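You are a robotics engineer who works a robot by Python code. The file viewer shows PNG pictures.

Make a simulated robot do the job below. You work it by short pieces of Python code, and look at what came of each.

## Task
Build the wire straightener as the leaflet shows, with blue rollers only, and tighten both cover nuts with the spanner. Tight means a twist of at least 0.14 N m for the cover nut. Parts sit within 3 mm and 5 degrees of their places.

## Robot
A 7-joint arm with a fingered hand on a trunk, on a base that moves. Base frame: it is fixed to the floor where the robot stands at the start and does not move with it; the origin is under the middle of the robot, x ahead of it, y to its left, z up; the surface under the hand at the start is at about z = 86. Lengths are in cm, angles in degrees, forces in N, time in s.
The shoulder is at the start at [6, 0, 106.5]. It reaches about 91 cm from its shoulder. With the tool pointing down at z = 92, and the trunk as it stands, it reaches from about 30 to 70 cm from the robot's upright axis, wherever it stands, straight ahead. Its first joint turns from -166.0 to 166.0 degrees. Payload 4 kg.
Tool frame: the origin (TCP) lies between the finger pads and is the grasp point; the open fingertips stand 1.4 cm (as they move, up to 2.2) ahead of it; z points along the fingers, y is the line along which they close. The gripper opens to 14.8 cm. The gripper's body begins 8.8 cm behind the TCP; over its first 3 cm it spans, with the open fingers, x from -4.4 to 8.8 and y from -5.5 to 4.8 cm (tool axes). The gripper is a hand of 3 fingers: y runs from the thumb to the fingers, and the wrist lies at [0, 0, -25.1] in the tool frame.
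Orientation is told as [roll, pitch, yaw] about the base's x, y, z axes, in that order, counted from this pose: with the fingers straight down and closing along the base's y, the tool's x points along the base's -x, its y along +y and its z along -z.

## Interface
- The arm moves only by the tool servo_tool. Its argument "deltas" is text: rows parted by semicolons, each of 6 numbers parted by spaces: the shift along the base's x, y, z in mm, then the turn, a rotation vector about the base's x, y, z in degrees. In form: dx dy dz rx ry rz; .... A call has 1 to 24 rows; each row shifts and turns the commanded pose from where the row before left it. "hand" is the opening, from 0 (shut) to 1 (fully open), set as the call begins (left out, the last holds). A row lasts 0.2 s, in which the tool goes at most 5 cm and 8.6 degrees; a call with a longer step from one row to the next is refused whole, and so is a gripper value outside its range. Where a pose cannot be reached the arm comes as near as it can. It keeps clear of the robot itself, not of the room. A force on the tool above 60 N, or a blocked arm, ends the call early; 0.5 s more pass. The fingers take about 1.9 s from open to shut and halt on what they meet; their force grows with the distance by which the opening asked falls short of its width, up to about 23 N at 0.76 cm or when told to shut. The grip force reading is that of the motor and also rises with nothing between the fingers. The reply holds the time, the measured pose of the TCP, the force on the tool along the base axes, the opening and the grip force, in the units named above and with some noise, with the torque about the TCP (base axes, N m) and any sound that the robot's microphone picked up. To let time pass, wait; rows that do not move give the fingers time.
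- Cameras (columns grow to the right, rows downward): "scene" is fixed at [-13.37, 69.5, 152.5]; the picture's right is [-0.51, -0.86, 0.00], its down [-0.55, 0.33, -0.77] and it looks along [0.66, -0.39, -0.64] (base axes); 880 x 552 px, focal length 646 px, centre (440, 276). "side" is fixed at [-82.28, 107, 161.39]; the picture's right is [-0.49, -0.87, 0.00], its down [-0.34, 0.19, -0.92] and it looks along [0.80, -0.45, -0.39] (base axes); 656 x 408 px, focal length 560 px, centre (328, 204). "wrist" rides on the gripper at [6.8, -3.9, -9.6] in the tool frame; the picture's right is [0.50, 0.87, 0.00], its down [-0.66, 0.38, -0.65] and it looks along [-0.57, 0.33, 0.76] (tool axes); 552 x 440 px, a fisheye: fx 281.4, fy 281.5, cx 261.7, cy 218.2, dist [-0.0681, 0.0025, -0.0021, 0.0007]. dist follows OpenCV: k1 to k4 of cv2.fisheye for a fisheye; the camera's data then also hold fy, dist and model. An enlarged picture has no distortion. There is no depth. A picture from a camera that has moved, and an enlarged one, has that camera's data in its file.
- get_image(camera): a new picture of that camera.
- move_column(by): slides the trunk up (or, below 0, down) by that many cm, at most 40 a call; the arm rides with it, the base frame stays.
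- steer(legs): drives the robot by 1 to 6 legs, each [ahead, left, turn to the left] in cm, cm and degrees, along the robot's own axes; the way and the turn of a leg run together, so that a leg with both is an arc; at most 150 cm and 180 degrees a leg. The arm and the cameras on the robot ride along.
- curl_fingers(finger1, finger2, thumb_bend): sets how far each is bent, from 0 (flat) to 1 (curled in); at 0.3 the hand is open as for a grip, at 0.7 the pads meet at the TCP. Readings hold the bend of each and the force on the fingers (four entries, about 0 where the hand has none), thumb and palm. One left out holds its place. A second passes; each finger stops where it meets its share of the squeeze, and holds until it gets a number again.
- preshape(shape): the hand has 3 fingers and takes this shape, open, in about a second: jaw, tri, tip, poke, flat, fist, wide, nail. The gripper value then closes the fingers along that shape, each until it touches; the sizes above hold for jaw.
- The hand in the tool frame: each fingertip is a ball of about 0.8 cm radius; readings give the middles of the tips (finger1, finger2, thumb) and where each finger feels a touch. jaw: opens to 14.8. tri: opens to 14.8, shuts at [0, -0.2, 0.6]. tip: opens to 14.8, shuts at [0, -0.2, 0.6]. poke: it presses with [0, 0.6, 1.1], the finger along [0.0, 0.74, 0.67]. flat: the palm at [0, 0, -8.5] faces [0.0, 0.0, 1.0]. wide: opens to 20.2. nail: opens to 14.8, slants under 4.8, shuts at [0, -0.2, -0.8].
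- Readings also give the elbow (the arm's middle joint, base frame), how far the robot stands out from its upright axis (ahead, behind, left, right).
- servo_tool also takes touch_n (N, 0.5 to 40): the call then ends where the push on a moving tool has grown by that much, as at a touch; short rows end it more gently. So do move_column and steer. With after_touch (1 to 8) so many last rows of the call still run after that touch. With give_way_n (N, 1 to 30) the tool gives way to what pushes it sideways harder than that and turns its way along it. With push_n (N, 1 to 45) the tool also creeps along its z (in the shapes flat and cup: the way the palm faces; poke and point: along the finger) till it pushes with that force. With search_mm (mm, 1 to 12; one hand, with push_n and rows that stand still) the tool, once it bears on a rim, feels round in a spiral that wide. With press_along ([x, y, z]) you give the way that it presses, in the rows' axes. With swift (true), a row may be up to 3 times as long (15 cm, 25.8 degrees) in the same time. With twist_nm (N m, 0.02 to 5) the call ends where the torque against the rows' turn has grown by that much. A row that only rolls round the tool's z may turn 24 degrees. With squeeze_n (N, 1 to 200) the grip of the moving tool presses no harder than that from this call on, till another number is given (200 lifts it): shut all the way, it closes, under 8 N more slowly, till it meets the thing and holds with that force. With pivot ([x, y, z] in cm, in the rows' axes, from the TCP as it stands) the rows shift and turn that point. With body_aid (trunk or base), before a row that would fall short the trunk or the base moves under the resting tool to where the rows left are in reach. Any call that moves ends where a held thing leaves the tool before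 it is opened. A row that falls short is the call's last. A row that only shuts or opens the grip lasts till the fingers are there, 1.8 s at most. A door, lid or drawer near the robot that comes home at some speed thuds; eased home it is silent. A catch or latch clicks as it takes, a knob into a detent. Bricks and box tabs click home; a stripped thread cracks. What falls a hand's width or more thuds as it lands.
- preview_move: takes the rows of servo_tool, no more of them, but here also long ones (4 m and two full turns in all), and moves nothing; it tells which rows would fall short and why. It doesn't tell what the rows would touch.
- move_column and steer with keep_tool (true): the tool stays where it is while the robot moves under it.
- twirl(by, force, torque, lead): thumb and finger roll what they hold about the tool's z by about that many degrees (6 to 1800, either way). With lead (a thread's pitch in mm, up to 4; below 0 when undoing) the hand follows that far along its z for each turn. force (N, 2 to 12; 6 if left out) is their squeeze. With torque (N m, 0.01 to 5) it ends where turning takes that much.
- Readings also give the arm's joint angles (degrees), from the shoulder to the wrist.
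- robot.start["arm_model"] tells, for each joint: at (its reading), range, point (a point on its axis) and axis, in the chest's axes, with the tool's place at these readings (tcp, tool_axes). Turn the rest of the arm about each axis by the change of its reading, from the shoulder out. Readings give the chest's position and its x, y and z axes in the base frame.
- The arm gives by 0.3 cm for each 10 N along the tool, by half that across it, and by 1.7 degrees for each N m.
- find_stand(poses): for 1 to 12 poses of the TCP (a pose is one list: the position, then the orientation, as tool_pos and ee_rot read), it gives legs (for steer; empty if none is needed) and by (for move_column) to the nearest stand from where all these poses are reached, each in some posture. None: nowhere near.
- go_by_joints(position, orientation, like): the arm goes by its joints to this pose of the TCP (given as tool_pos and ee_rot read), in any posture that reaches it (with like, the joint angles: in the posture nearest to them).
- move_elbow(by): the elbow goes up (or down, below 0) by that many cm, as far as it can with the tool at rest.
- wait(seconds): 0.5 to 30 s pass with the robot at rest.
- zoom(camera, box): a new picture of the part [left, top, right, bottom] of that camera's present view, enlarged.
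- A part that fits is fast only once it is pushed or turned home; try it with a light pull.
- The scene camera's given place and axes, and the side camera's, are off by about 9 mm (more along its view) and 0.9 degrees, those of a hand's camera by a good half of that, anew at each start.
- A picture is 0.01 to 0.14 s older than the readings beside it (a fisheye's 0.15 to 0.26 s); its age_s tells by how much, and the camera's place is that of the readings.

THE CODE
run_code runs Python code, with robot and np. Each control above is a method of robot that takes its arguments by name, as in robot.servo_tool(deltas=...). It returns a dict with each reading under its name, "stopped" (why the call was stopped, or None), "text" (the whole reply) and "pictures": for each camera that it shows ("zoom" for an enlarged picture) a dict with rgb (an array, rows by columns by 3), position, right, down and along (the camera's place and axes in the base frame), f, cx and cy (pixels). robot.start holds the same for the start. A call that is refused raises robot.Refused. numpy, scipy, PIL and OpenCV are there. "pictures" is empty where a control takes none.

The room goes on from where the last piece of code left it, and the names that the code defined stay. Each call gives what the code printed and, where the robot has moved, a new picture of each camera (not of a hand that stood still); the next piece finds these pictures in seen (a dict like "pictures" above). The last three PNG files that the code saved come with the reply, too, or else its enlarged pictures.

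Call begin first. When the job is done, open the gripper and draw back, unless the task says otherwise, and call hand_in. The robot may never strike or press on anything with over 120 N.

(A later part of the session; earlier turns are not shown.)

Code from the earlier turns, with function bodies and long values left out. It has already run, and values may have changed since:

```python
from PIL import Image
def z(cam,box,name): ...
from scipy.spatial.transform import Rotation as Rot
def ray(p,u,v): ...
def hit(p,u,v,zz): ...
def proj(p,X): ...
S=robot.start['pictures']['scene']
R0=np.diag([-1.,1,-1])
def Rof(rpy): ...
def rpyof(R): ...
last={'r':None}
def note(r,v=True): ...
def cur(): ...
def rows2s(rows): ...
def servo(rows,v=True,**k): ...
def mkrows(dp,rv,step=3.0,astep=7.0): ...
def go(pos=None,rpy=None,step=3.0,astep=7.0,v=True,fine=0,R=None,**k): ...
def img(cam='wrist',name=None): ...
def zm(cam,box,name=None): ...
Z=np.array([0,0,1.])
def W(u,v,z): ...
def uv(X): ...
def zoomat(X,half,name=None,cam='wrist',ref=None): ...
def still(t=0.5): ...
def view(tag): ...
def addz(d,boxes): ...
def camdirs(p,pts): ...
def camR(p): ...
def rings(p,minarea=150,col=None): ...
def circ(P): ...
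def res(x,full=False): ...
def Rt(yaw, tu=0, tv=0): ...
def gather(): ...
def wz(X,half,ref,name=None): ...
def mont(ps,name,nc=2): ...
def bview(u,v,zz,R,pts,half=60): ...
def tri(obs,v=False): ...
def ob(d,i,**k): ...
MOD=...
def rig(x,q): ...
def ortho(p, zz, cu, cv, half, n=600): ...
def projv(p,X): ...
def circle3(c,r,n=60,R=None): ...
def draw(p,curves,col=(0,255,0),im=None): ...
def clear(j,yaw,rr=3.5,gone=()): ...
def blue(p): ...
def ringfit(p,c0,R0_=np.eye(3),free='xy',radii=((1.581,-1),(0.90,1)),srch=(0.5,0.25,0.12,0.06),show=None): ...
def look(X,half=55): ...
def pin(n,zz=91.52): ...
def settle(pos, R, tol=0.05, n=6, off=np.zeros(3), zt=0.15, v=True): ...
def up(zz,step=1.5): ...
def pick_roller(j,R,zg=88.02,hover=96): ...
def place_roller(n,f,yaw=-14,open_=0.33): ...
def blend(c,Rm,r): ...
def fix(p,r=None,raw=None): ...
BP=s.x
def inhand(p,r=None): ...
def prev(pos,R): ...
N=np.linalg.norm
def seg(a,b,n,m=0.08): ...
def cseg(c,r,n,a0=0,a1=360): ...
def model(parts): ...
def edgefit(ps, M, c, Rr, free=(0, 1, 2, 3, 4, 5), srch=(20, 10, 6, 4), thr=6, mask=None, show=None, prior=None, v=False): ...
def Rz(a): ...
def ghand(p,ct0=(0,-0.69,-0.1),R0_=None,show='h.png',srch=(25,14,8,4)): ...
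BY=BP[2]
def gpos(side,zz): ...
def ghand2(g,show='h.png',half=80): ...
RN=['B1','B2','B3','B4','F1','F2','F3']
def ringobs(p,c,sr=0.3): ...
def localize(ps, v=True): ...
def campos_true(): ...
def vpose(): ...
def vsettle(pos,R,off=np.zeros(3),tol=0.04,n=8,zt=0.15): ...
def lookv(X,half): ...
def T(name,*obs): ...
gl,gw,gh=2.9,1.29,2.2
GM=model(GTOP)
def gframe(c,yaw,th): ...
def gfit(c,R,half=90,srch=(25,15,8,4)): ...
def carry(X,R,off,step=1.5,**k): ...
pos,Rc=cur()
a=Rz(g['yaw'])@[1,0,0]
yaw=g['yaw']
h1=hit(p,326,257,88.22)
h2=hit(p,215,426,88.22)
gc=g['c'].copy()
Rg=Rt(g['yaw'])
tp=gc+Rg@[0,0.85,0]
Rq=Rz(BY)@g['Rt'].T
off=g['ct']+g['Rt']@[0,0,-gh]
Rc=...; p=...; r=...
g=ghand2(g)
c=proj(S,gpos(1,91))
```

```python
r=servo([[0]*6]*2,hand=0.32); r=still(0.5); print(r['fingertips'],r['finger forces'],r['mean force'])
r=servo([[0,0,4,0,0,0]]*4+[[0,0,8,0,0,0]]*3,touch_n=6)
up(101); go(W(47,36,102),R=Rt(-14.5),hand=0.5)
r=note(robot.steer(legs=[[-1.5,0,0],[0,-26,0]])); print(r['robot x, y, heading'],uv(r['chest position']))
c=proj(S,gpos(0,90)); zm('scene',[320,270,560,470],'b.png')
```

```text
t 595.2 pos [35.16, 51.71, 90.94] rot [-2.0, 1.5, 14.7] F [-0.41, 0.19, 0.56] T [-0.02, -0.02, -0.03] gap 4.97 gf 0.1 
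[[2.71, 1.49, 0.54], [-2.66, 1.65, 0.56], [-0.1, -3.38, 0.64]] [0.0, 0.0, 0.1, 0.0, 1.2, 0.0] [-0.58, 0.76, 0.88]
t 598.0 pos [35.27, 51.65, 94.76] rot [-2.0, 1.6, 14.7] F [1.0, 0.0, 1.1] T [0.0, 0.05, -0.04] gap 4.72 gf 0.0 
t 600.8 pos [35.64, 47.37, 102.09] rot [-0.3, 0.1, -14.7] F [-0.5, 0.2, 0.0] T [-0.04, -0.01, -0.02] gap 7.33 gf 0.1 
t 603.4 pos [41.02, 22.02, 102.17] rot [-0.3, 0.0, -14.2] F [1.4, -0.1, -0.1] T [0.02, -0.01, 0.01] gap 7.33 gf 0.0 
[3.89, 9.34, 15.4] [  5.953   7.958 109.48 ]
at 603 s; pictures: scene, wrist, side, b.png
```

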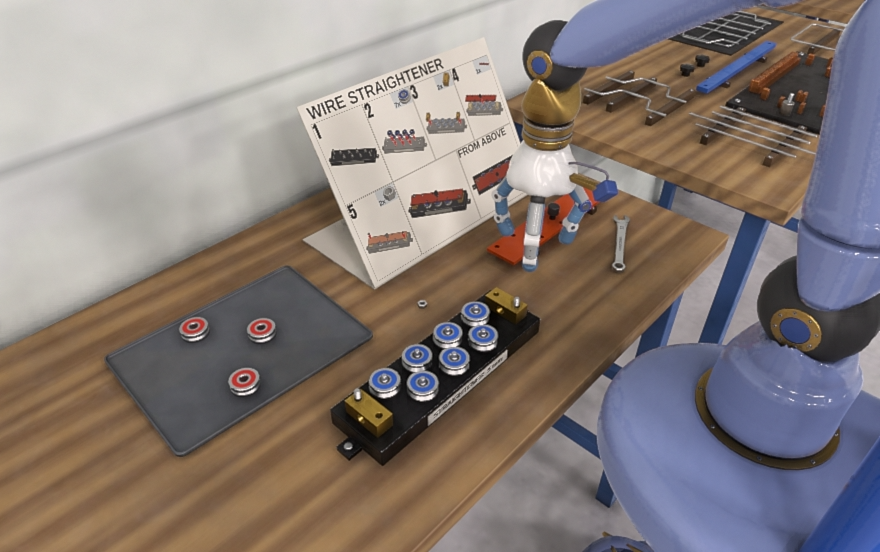

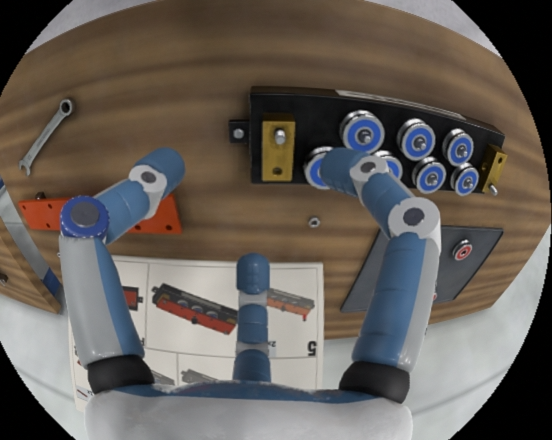

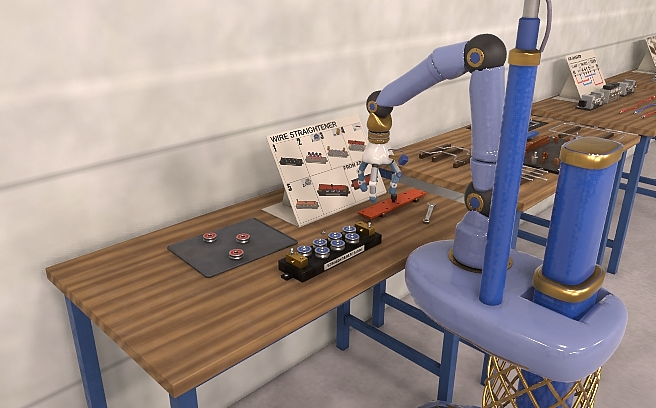

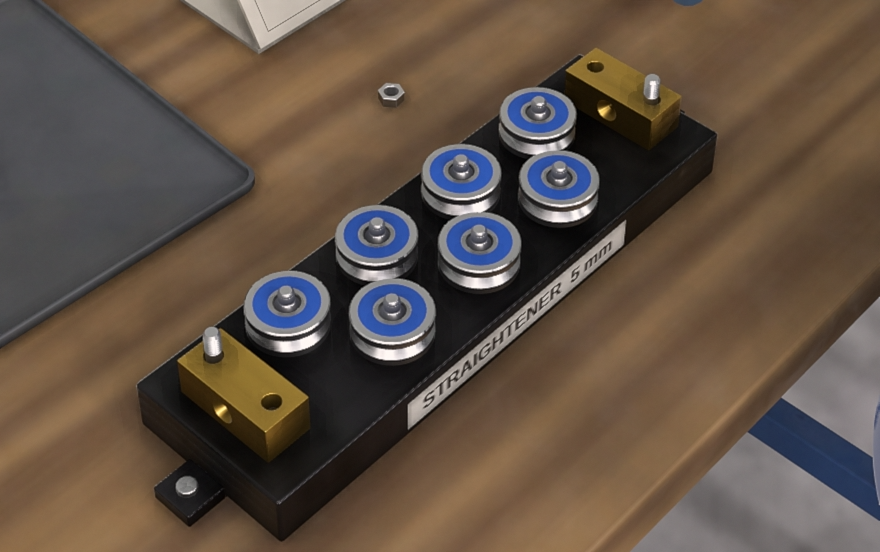

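```python
localize(fix(img('wrist')))
servo([[0]*6],hand=0.9,v=False)
CV=[]
go(W(51,-11,99),R=Rt(-14.5)); CV.append(look(W(57.5,-11,88),130)); CV.append(look(W(57.5,-11,89.5),35))
go(W(55,-4,99),R=Rt(-104.5)); CV.append(look(W(57.5,-10,88),130)); CV.append(look(W(57.5,-11,89.5),35))
mont(CV,'a.png',2)
Image.fromarray(np.hstack([ortho(CV[0],87.9,57.5,-11,17,850)[250:600],]).copy()).save('b.png')
```

```text
assembly seen shifted [ 0.064 -0.038  0.034 -0.006] rings 7 pts 259 med 0.013
t 607.0 pos [52.38, 2.96, 99.01] rot [0.3, 0.3, -14.6] F [0.5, -0.3, -0.2] T [-0.02, -0.01, -0.02] gap 13.44 gf 0.0 
t 610.9 pos [53.67, 10.72, 98.94] rot [-0.3, -0.1, -104.8] F [-0.4, 0.0, 0.6] T [-0.02, 0.02, 0.0] gap 13.44 gf 0.1
at 612 s; pictures: scene, wrist, side, a.png, b.png
```

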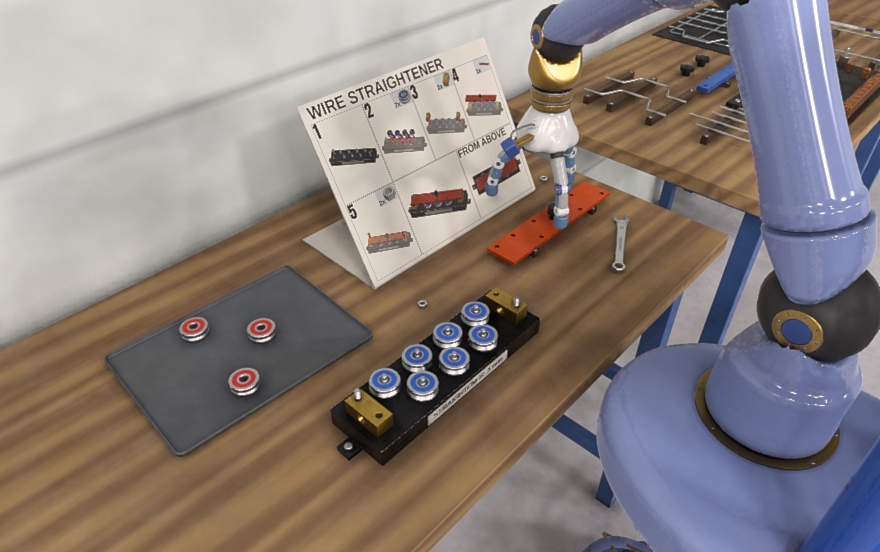

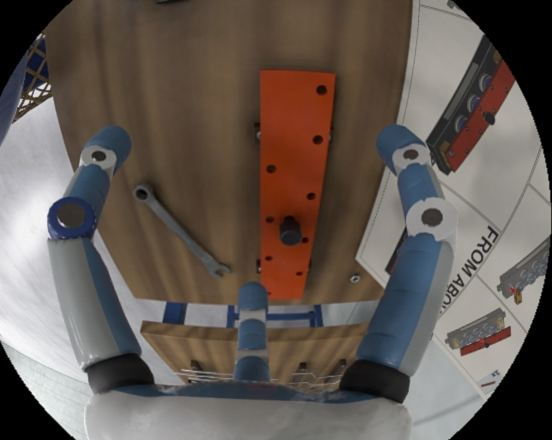

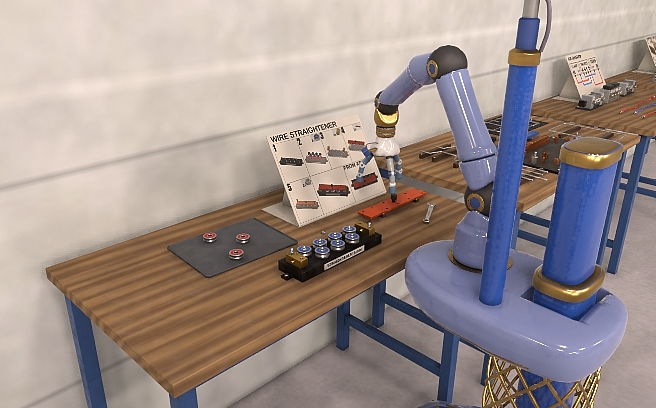

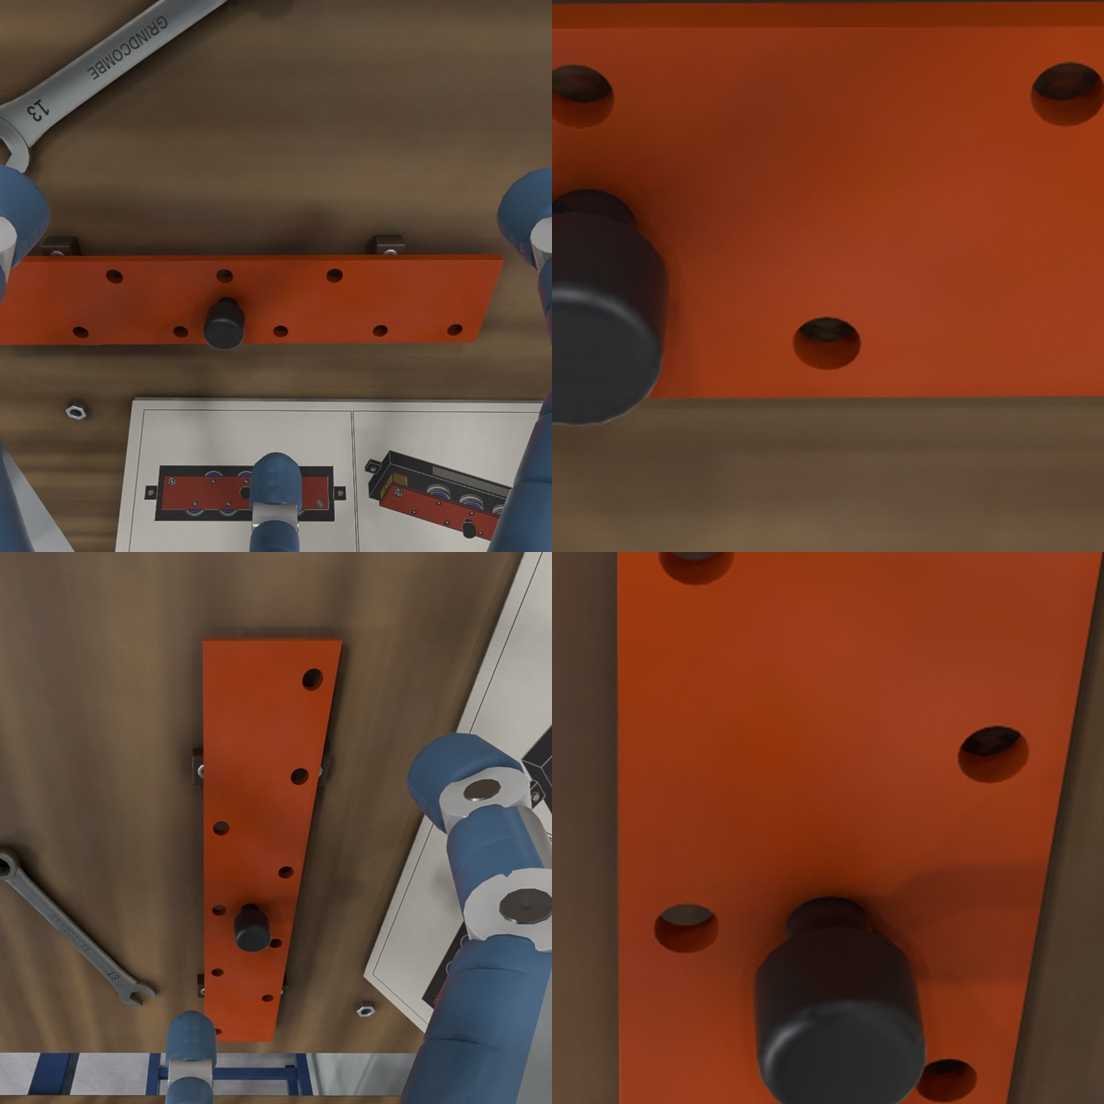

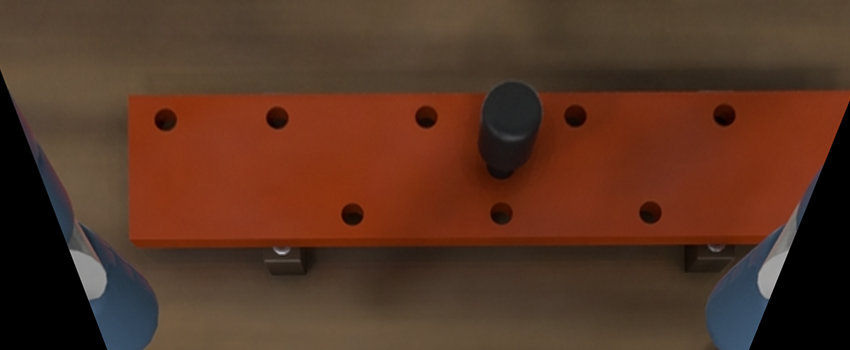

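```python
T('knob top',(CV[0],224,333),(CV[1],33,355),(CV[2],252,383),(CV[3],288,506))
T('hole B2',(CV[1],275,343),(CV[3],441,202))
T('hole F2',(CV[1],26,96),(CV[3],134,376))
T('hole SL',(CV[0],455,329),(CV[2],312,127))
T('corner FL',(CV[0],503,260),(CV[2],203,88))
T('corner BL',(CV[0],475,342),(CV[2],342,89))
T('nut2',(CV[0],76,412),(CV[2],366,460))
CH=[MOD[n] for n in RN+['SL','SR']]
cw,cl=2.9,15.0
CMH=model([cseg((q[0],q[1],0),0.45,24) for q in CH])
cv=edgefit(CV,CMH,W(57.8,-14.0,87.9),Rz(15.8),free=(0,1,5),srch=(25,12,6,4),thr=10)
cv=edgefit(CV,CMH,cv['c'],cv['R'],srch=(8,6,4,3),thr=10); print(uv(cv['c']),cv['yaw'],cv['R'][:,2],cv['inl'],cv['n'])
ims=[]
for p in CV[1::2]:
    c=cv['c']; ims.append(draw(p,[circle3(c+cv['R']@[q[0],q[1],0],0.45) for q in CH]+[circle3(c+cv['R']@[q[0],q[1],-0.6],0.45) for q in CH]+[circle3(c,0.5),circle3(c+Z*1.0,1.0),circle3(c+Z*3.0,1.0)]))
mont(ims,'a.png')
c=proj(S,W(56,-12,89)); zm('scene',[530,190,580,230],'b.png')
```

```text
knob top [ 57.89  -13.94   90.383] [0.083, 0.069, 0.126, 0.073]
hole B2 [ 59.832 -11.054  87.836] [0.009, 0.009]
hole F2 [ 55.957 -14.052  87.864] [0.0, 0.0]
hole SL [59.678 -0.587 87.815] [0.022, 0.022]
corner FL [54.925  0.848 87.831] [0.055, 0.055]
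corner BL [60.681  0.881 87.843] [0.022, 0.022]
nut2 [ 68.571 -26.287  86.653] [0.053, 0.053]
[ 57.92  -14.072  87.847] 15.999359835127054 [ 0.004 -0.002  1.   ] 531 538
at 612 s; pictures: a.png, b.png
```

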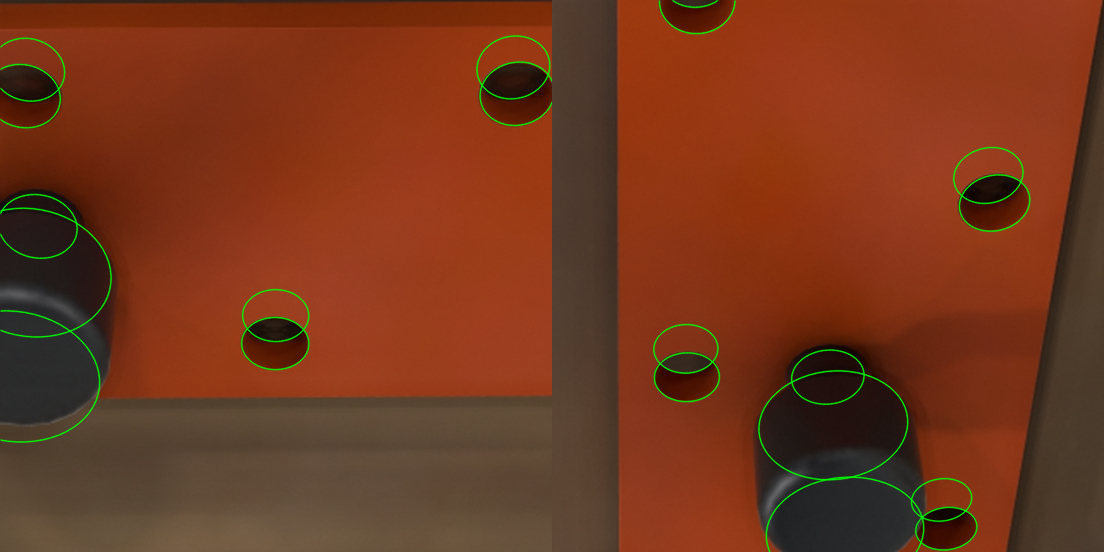

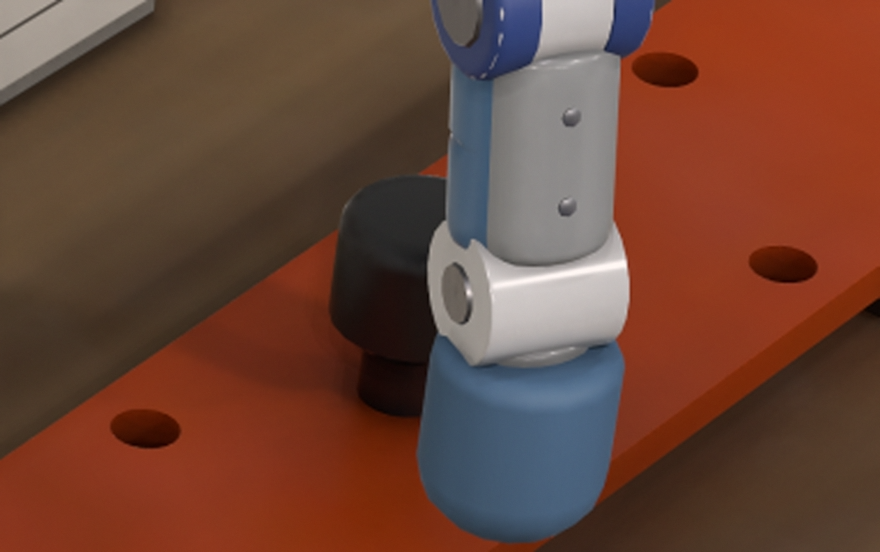

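```python
kc=cv['c'].copy(); Rg=Rt(-14)
go(W(55,-10,99),R=Rg,hand=0.28)
go([kc[0],kc[1],93.5],R=Rg,step=2)
def cfit(c,R,free=(0,1,2,3,4,5),srch=(20,10,6,4,3),show='a.png',M=None):
    still(0.5); ref=img('wrist')
    ps=[wz(c+R@[0,y,0],62,ref) for y in (-10,0,10)]
    M=M or CMH
    g=edgefit(ps,M,c,R,free=(0,1,5),srch=srch[:2],thr=10) if len(free)==6 else dict(c=c,R=R)
    g=edgefit(ps,M,g['c'],g['R'],free=free,srch=srch,thr=10,show=show)
    p=ps[0]; g['ct']=p['Rtool'].T@(g['c']-p['ptool']); g['Rt']=p['Rtool'].T@g['R']; g['ps']=ps; g['ref']=fix(ref)
    print('cover',uv(g['c']),'yaw %.2f'%g['yaw'],'n',g['R'][:,2],g['inl'],g['n'],'ct',g['ct'],Rot.from_matrix(g['Rt']@R0).as_rotvec(degrees=True)); return g
cv2_=cfit(kc,Rz(16),free=(0,1,5)); kc=cv2_['c']
settle([kc[0],kc[1],92.3],Rg,tol=0.08,n=3)
r=servo(mkrows([0,0,89.9-cur()[0][2]],[0,0,0],0.3),touch_n=2.5)
r=servo([[0]*6]*3,hand=0,squeeze_n=20,v=False); r=still(1.2); print(r['fingertips'],r['finger forces'],r['tool_pos'],r['mean force'])
cv=cfit(kc,Rz(16))
r=servo([[0,0,2,0,0,0]]*5+[[0]*6]*2)
cv=cfit(kc+[0,0,0.8],Rz(16),srch=(30,15,8,4,3)); print(last['r']['mean force'],last['r']['finger forces'])
```

```text
t 614.8 pos [55.82, 5.12, 98.98] rot [0.1, 0.0, -14.1] F [-0.1, 0.1, -0.1] T [0.01, -0.01, -0.02] gap 4.19 gf 0.1 
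t 616.0 pos [59.41, 1.78, 93.44] rot [0.2, -0.1, -14.3] F [0.7, 0.7, -0.7] T [0.0, -0.02, -0.02] gap 4.2 gf 0.0 
cover [ 57.875 -14.112  87.847] yaw 15.96 n [0. 0. 1.] 168 175 ct [-0.03   0.051  5.593] [  0.043   0.225 -30.248]
settled err [ 0.102 -0.053 -0.09 ] rot [-0.2, 0.0, -13.9] n 2
t 620.3 pos [59.59, 1.88, 89.66] rot [-0.2, 0.0, -13.9] F [-0.6, -0.1, 0.6] T [0.0, 0.0, -0.01] gap 4.2 gf 0.1 
[[1.39, 0.74, 0.57], [-1.42, 0.82, 0.5], [0.09, -1.49, 0.55]] [17.1, 15.4, 0.1, 0.0, 18.5, 0.0] [59.59, 1.84, 89.62] [-0.56, -1.13, -0.1]
cover [ 57.972 -14.076  87.759] yaw 15.95 n [-0.005  0.     1.   ] 155 158 ct [0.013 0.107 1.854] [ -0.19   -0.327 -29.873]
t 625.0 pos [59.49, 1.83, 90.74] rot [-0.2, 0.0, -13.9] F [-0.52, -0.13, -7.54] T [0.02, -0.01, 0.02] gap 1.77 gf 20.0 
cover [ 57.882 -14.025  88.851] yaw 16.50 n [-0.013 -0.006  1.   ] 153 159 ct [0.008 0.122 1.893] [ -0.518  -0.812 -30.388]
[0.13, -0.12, -7.62] [17.2, 14.9, 0.0, 0.0, 17.5, 0.1]
at 626 s; pictures: scene, wrist, side, a.png
```

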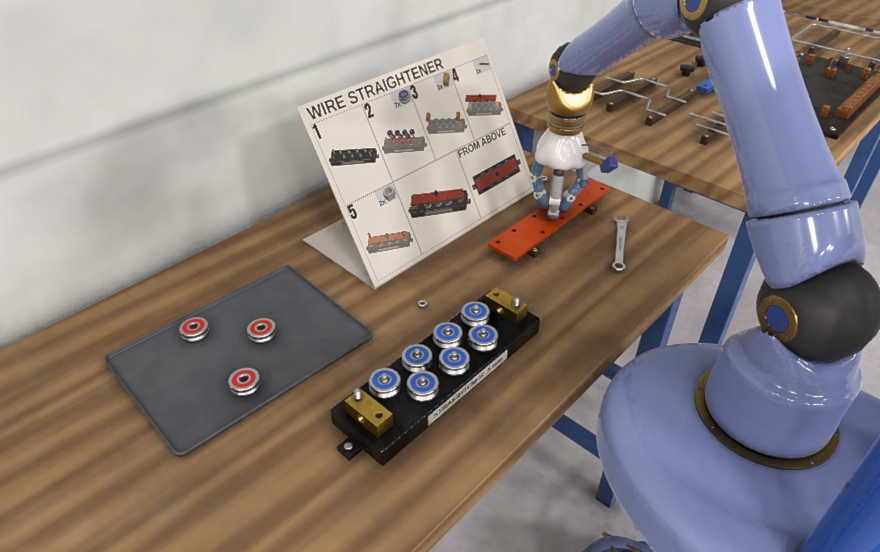

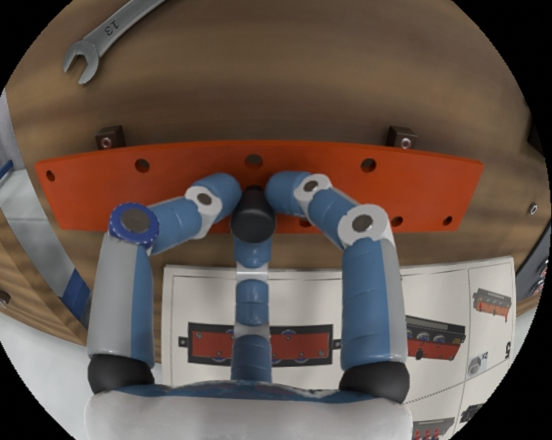

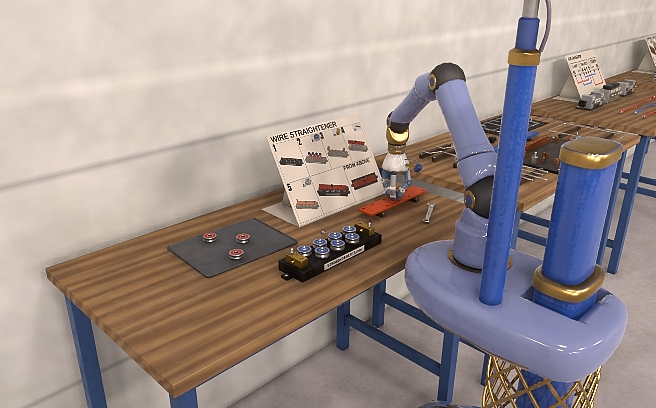

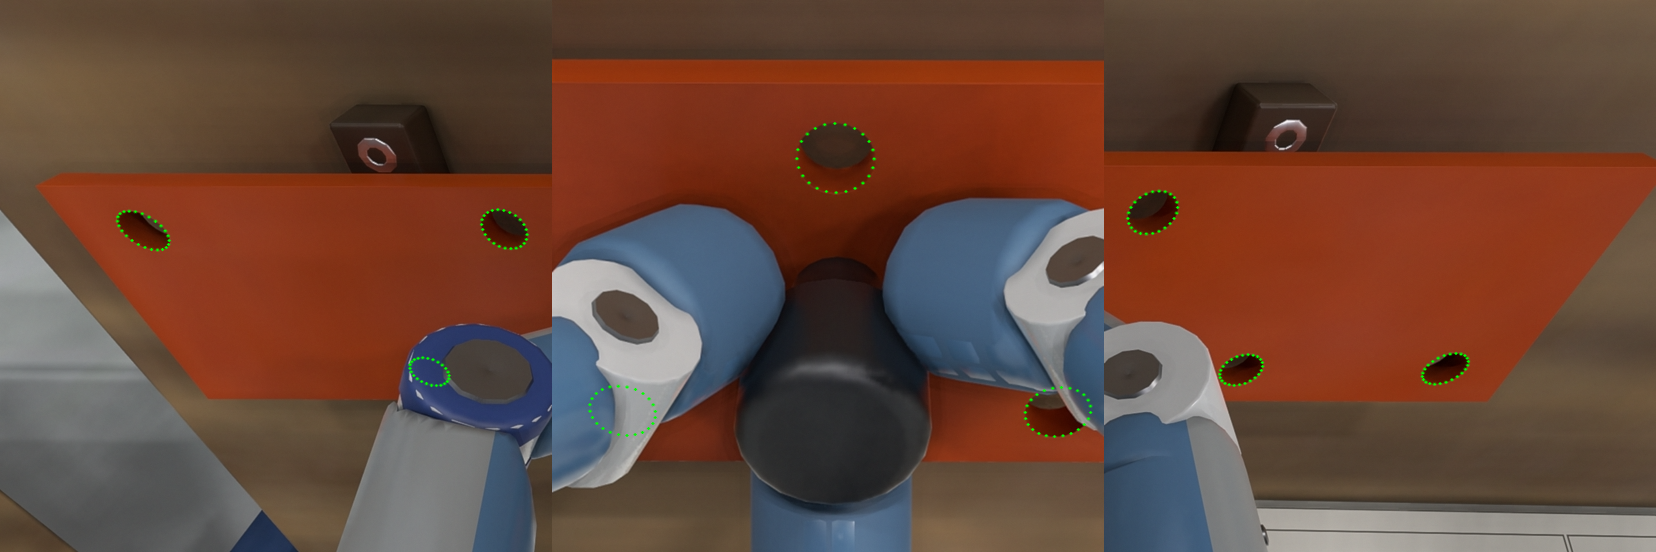

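```python
def bpos(zz,q=(0,0)): return np.r_[rig(BP,q),zz]
Rq=Rz(BY)@cv['Rt'].T; off=cv['ct'].copy()
p0,Rc=cur(); c0=p0+Rc@off
carry([c0[0],c0[1],92],Rq,off,step=0.8,v=False)
carry(W(50,-10,97),Rq,off,step=1.2,v=False)
carry(bpos(97),Rq,off,step=1.5)
still(1)
pos,Rc=cur(); cv=cfit(pos+Rc@cv['ct'],Rc@cv['Rt'],srch=(30,15,8,4,3)); print(last['r']['mean force'],last['r']['finger forces'])
sh=localize(cv['ref'])
ps=[wz(bpos(90,(-3,y)),62,img('wrist')) for y in (-10,0,10)]
mont(ps,'b.png',3)
```

```text
t 634.2 pos [39.09, 37.53, 98.84] rot [-0.7, 0.9, -14.1] F [-0.6, -0.7, -7.3] T [0.01, 0.01, -0.04] gap 1.75 gf 20.0 
cover [47.675 25.701 96.863] yaw 16.66 n [-0.002 -0.001  1.   ] 131 143 ct [-0.009  0.128  1.952] [ -0.462  -1.131 -31.048]
[0.23, -0.05, -7.46] [17.6, 14.9, 0.0, 0.1, 17.2, 0.0]
assembly seen shifted [ 0.001 -0.038  0.064 -0.001] rings 3 pts 146 med 0.009
at 636 s; pictures: scene, wrist, side, a.png, b.png
```

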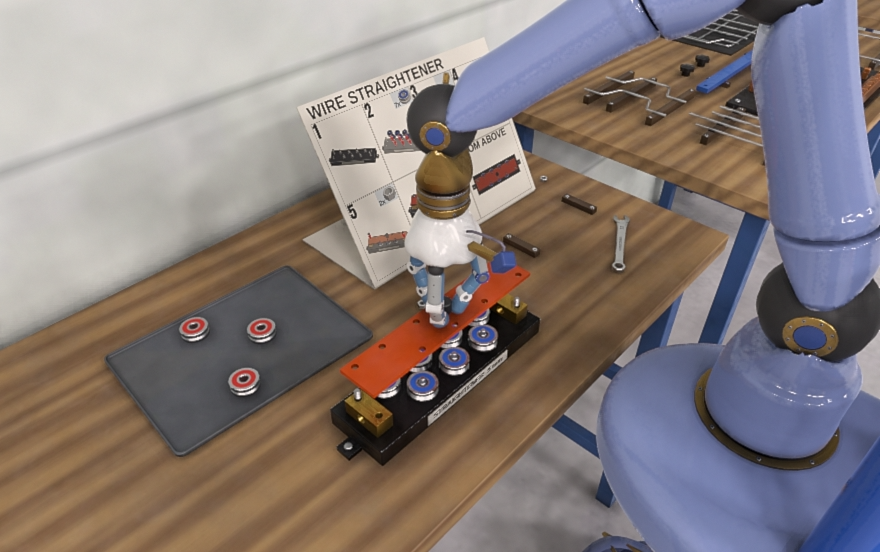

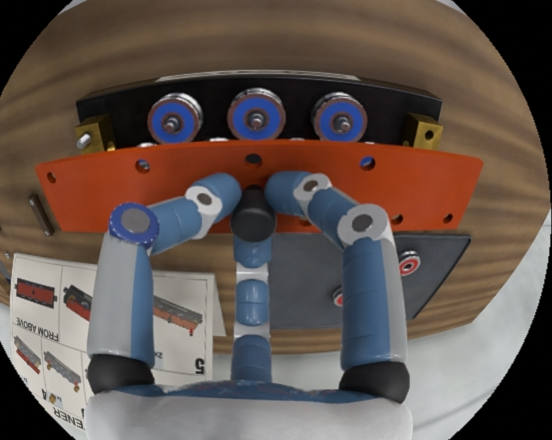

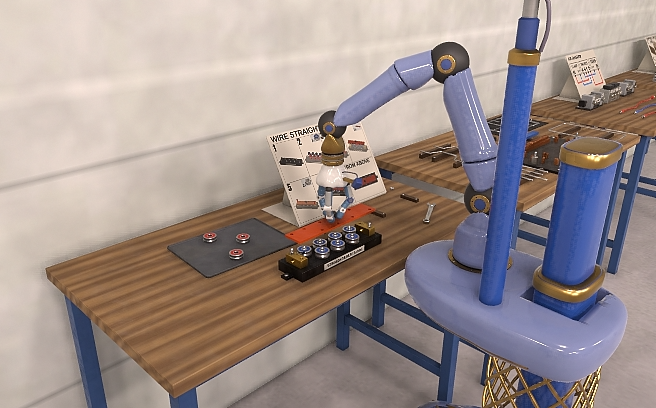

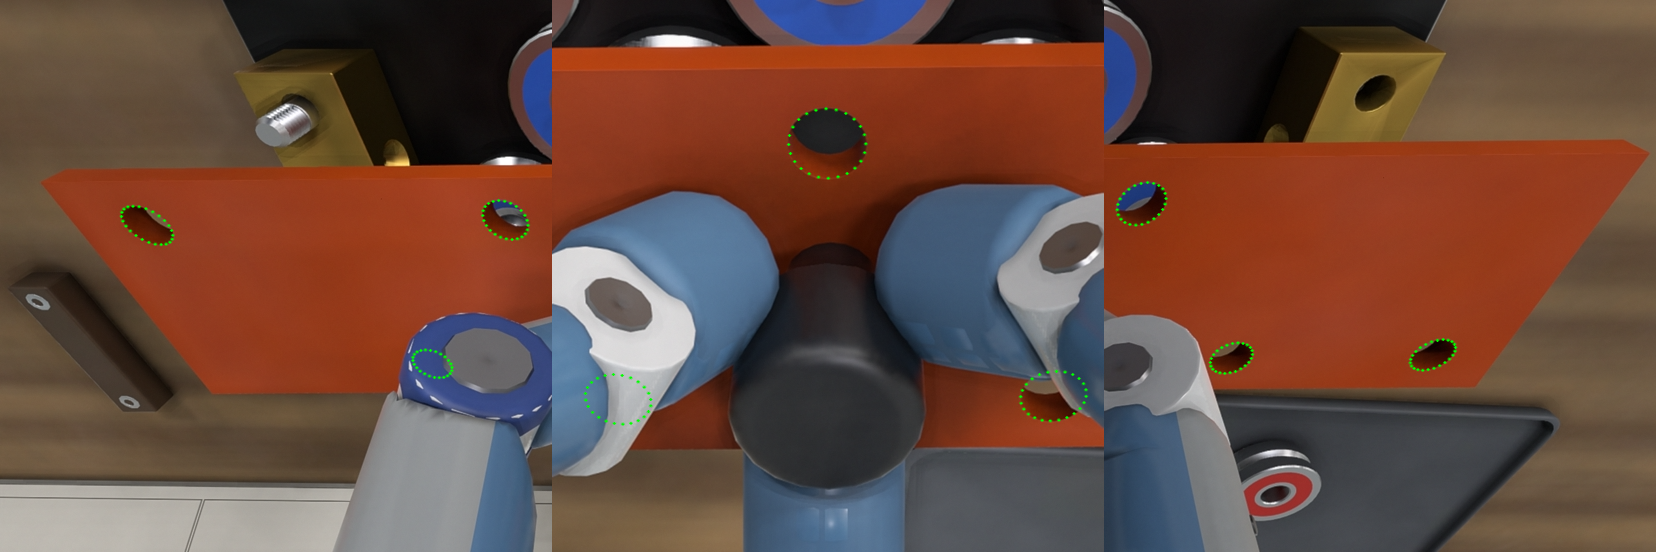

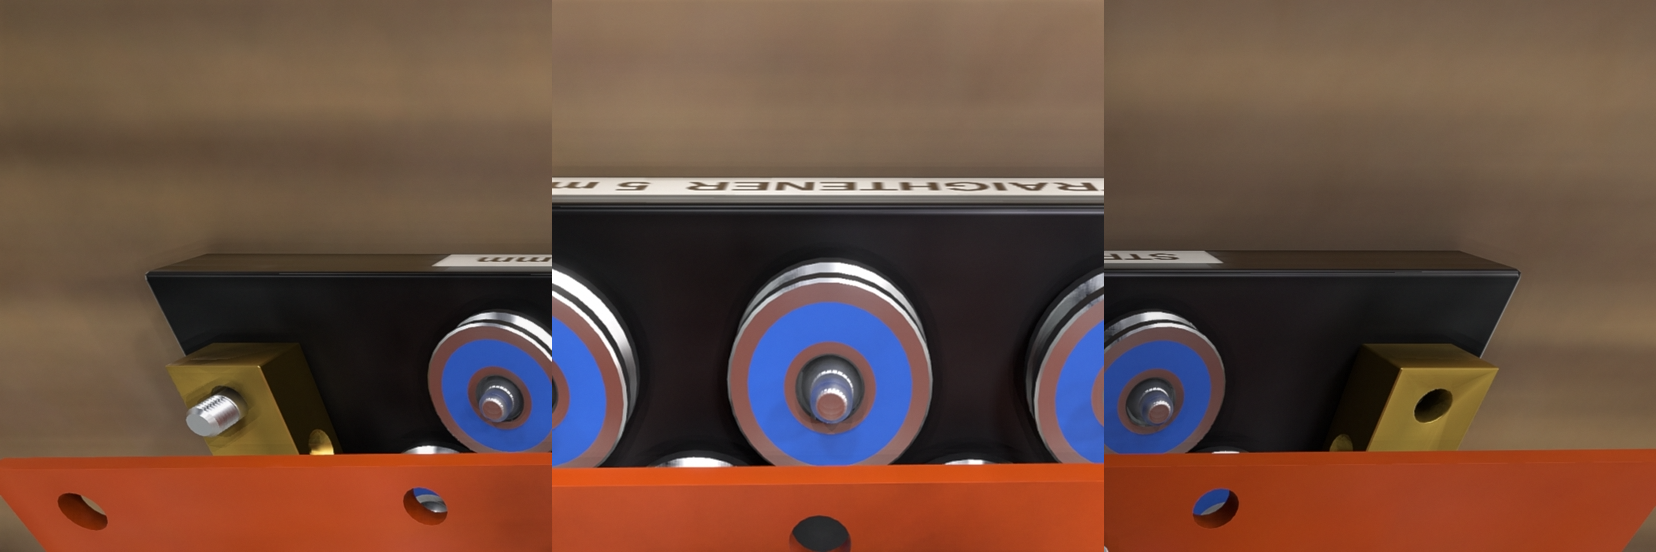

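```python
AEM=model([seg((-4.67,-15.5,0),(-4.67,-9.8,0),30),seg((-4.67,9.8,0),(-4.67,15.5,0),30)])
def rel(cv,v=True,show=None):
    pos,Rc=cur(); cv=cfit(pos+Rc@cv['ct'],Rc@cv['Rt'],srch=(14,8,4,3),show=None) if v else cv
    ref=img('wrist'); ps=[wz(bpos(90,(-3,y)),62,ref) for y in (-10,0,10)]
    sh=localize(ps,False)
    e=edgefit([ps[0],ps[2]],AEM,bpos(88.87)+sh,Rz(BY),free=(0,5),srch=(8,5,3),thr=8,show=show)
    d=cv['c']-(bpos(0)+sh); dy=cv['yaw']-e['yaw']
    print('  rel',Rz(BY).T@d,'dyaw %.2f'%dy,'base yaw %.2f'%e['yaw'],e['inl'],'tilt',Rz(BY).T@cv['R'][:,2],'F',last['r']['mean force'])
    cv['d']=d; cv['dy']=dy; cv['aps']=ps; cv['sh']=sh; return cv
def cstep(cv,ztop,gain=1,**k):
    n=cv['R'][:,2]; rv=np.degrees(np.cross(n,Z))+np.array([0,0,-cv['dy']])
    rv=np.where(abs(rv)<0.07,0,rv)
    dp=np.r_[-cv['d'][:2],ztop-cv['d'][2]]
    pos,Rc=cur(); piv=Rc@cv['ct']; dp=dp-np.cross(np.radians(rv),piv)
    return servo(mkrows(dp*gain,rv*gain,0.6,1)+[[0]*6],v=False,**k)
cv=rel(cv,show='b.png')
p=cv['aps'][0]; print('stud seen',Rz(BY).T@(hit(p,199,422,92.63+cv['sh'][2])-cv['sh']-pin('SR')))
cstep(cv,94.6); cv=rel(cv)
cstep(cv,93.7); cv=rel(cv)
for i in range(5):
    if N(cv['d'][:2])<0.04 and abs(cv['dy'])<0.12 and abs((Rz(BY).T@cv['R'][:,2])[1])<0.006: break
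    cstep(cv,93.65,0.8); cv=rel(cv)
zm('scene',[320,270,560,470],'a.png')
```

```text
cover [47.672 25.695 96.862] yaw 16.64 n [-0.002 -0.001  1.   ] 132 143 ct [-0.01   0.125  1.953] [ -0.456  -1.141 -31.031]
  rel [ 0.111 -0.05  96.774] dyaw 0.67 base yaw 15.97 60 tilt [-0.003 -0.     1.   ] F [0.17, -0.52, -7.5]
stud seen [-0.122  0.061  1.11 ]
cover [47.629 25.771 94.714] yaw 16.02 n [ 0.002 -0.002  1.   ] 147 157 ct [-0.01   0.126  1.954] [ -0.623  -1.025 -30.993]
  rel [ 0.046 -0.026 94.629] dyaw 0.10 base yaw 15.92 60 tilt [ 0.001 -0.002  1.   ] F [-0.08, 0.32, -8.0]
cover [47.619 25.878 93.735] yaw 15.93 n [ 0.005 -0.002  1.   ] 140 148 ct [-0.012  0.125  1.955] [ -0.635  -0.814 -30.935]
  rel [ 0.024  0.08  93.696] dyaw 0.05 base yaw 15.87 60 tilt [ 0.004 -0.004  1.   ] F [0.09, 0.21, -7.61]
cover [47.566 25.825 93.714] yaw 16.03 n [-0.006  0.004  1.   ] 135 142 ct [-0.014  0.125  1.956] [ -0.498  -0.945 -30.923]
  rel [-0.     0.013 93.629] dyaw 0.05 base yaw 15.98 60 tilt [-0.004  0.006  1.   ] F [-0.26, -0.1, -8.06]
at 640 s; pictures: scene, wrist, side, b.png, a.png
```

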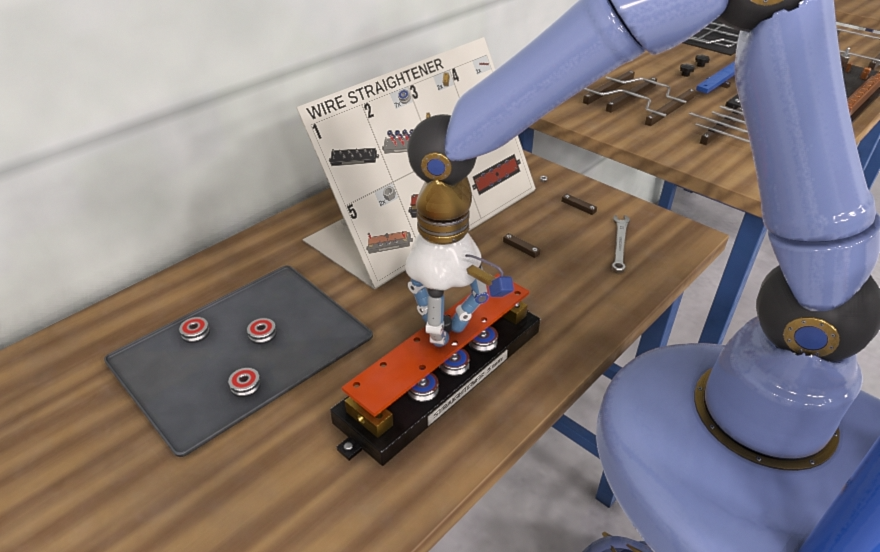

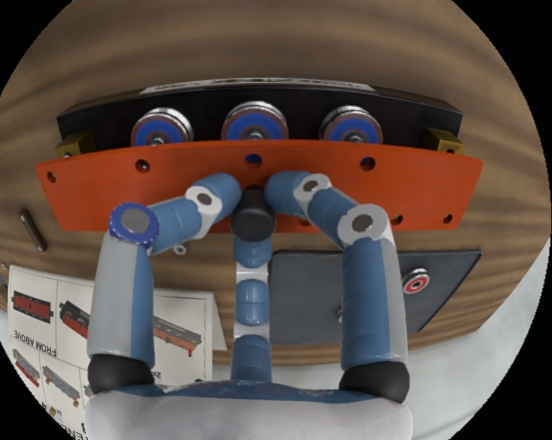

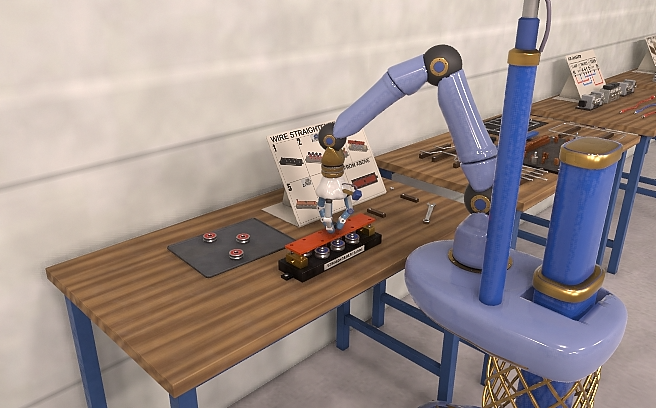

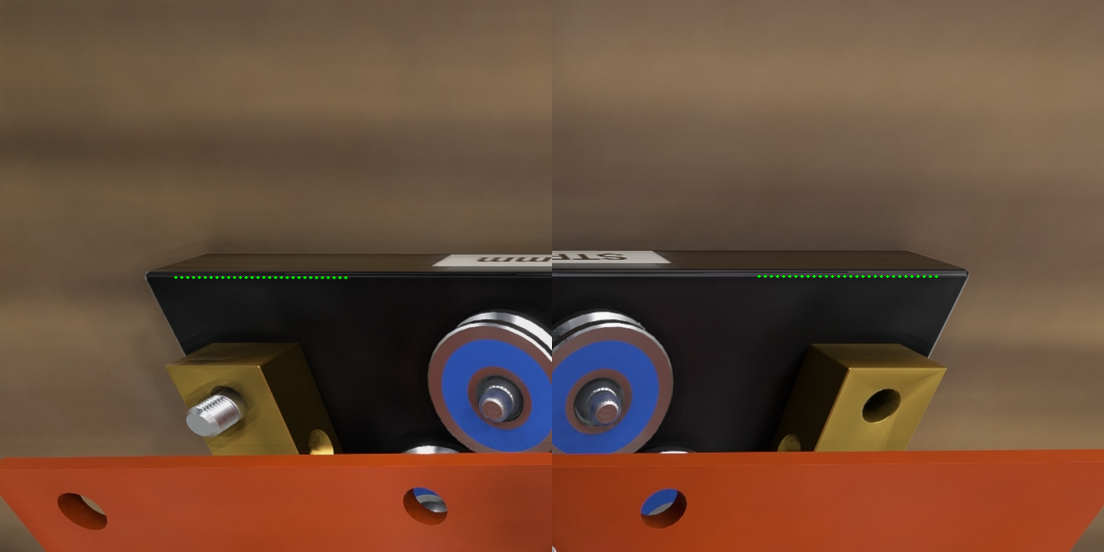

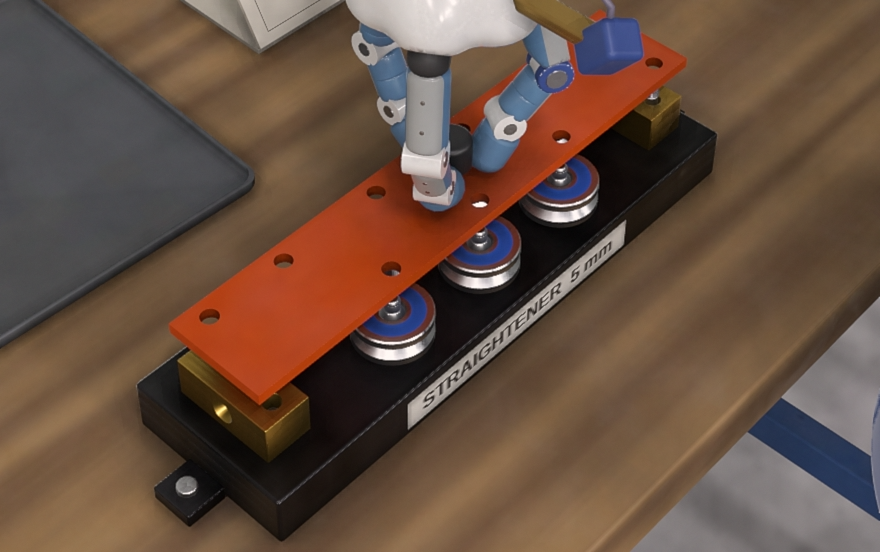

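```python
for k in range(6):
    r=servo([[0,0,-1.3,0,0,0]]*4,touch_n=4.5,v=False); st=r['stopped']
    cv=rel(cv); print(st and 'STOP',last['r']['ft_torque'])
    if st: break
zm('scene',[320,270,560,470],'a.png')
```

```text
cover [47.664 25.73  93.283] yaw 16.02 n [-0.006  0.001  1.   ] 133 139 ct [-0.013  0.126  1.957] [ -0.629  -0.969 -30.908]
  rel [ 0.065 -0.053 93.218] dyaw 0.04 base yaw 15.98 60 tilt [-0.005  0.003  1.   ] F [0.08, 0.18, -7.66]
None [-0.03, 0.01, -0.01]
cover [47.547 25.688 92.755] yaw 16.05 n [-0.005  0.001  1.   ] 142 148 ct [-0.011  0.133  1.964] [ -0.711  -0.92  -30.949]
  rel [-0.035 -0.039 92.678] dyaw 0.07 base yaw 15.98 60 tilt [-0.004  0.002  1.   ] F [0.01, 0.55, -7.99]
None [-0.02, 0.0, 0.0]
cover [47.652 25.766 92.265] yaw 16.12 n [0.007 0.005 1.   ] 138 155 ct [0.014 0.136 1.999] [ -0.504  -0.242 -31.022]
  rel [-0.013 -0.034 92.177] dyaw 0.10 base yaw 16.02 60 tilt [0.009 0.003 1.   ] F [-0.24, 0.91, -7.54]
None [0.01, 0.01, -0.02]
cover [47.519 25.673 91.829] yaw 15.98 n [-0.002  0.003  1.   ] 135 157 ct [0.007 0.163 2.017] [ -0.611  -0.685 -30.941]
  rel [-0.054 -0.019 91.755] dyaw 0.02 base yaw 15.96 60 tilt [-0.001  0.003  1.   ] F [-0.74, 2.66, -6.01]
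STOP [0.04, -0.02, -0.03]
at 648 s; pictures: scene, wrist, side, a.png
```

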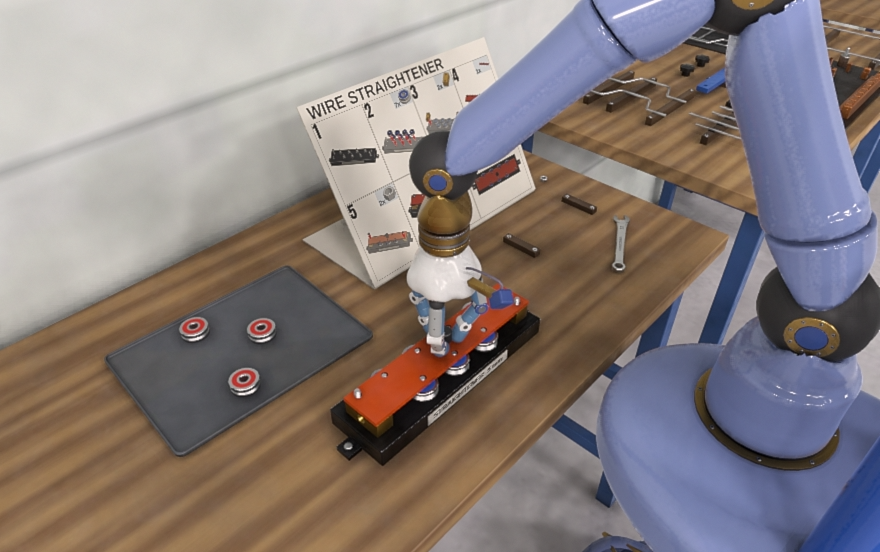

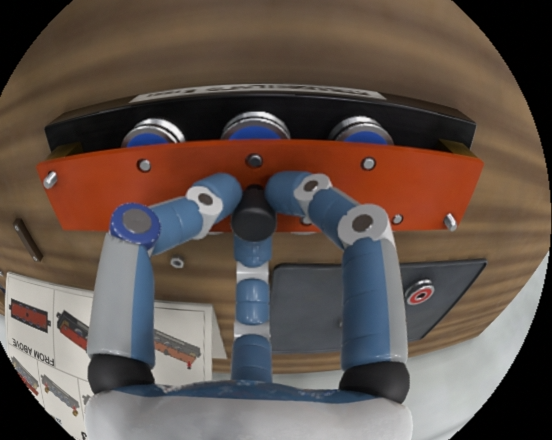

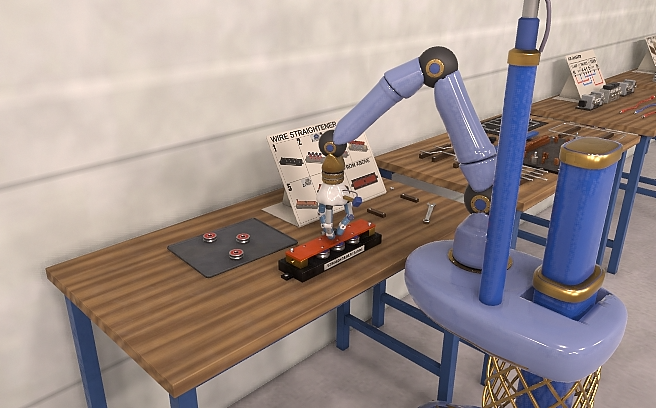

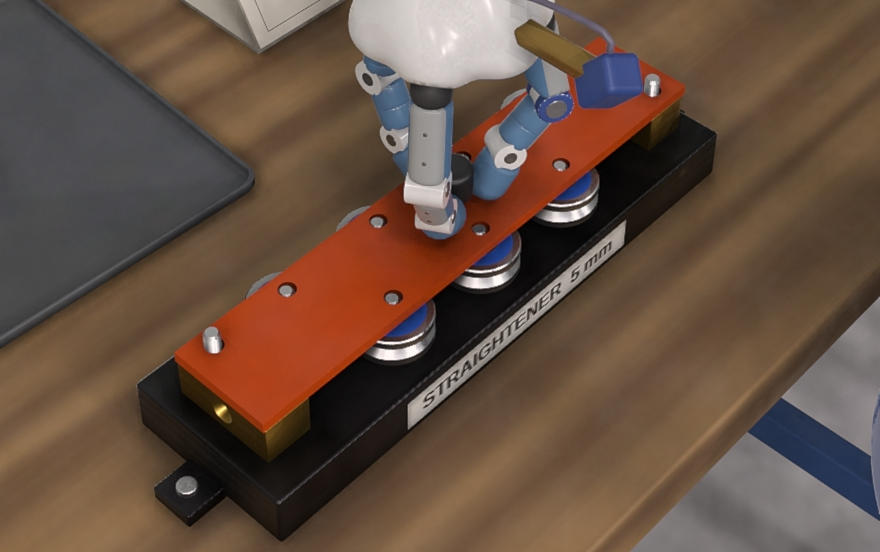

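```python
r=servo([[0,0.2,-0.8,0,0,0]]*6,touch_n=8); r=still(0.6); print(r['mean force'])
r=servo([[0]*6]*2,hand=0.28); r=still(0.5)
servo([[0,0,5,0,0,0]]*4+[[0,0,10,0,0,0]]*3)
servo([[0]*6],hand=0.9,v=False)
cv=cfit(bpos(91.7),Rz(BY)); sh=localize(cv['ref']); print(cv['c']-sh-bpos(0))
zm('scene',[335,375,415,445],'b.png'); zm('side',[270,220,390,290],'c.png')
```

```text
t 649.5 pos [38.99, 37.49, 93.82] rot [-0.9, 0.4, -14.9] F [0.1, 0.9, -4.8] T [0.01, 0.02, 0.01] gap 1.67 gf 20.7 STOP:stopped in row 6: the force on the tool changed by as much as was asked; the commanded pose now lies on the row's line, as far along as the tool got
[-0.58, 2.9, -5.41]
t 652.6 pos [39.01, 37.49, 93.78] rot [-0.9, 0.4, -14.9] F [0.02, 0.1, -0.59] T [0.03, 0.01, 0.01] gap 4.14 gf 0.0 
t 654.9 pos [39.04, 37.37, 98.72] rot [-0.9, 0.4, -14.9] F [-0.3, 0.1, 0.8] T [0.03, 0.03, 0.01] gap 4.14 gf 0.1 
cover [47.645 25.727 91.749] yaw 16.08 n [0.072 0.021 0.997] 94 137 ct [-0.028  0.222  6.914] [  0.397   3.567 -31.027]
assembly seen shifted [ 0.034 -0.01   0.136  0.004] rings 3 pts 41 med 0.012
[ 0.043 -0.014 91.613]
at 657 s; pictures: scene, wrist, side, a.png, b.png, c.png
```

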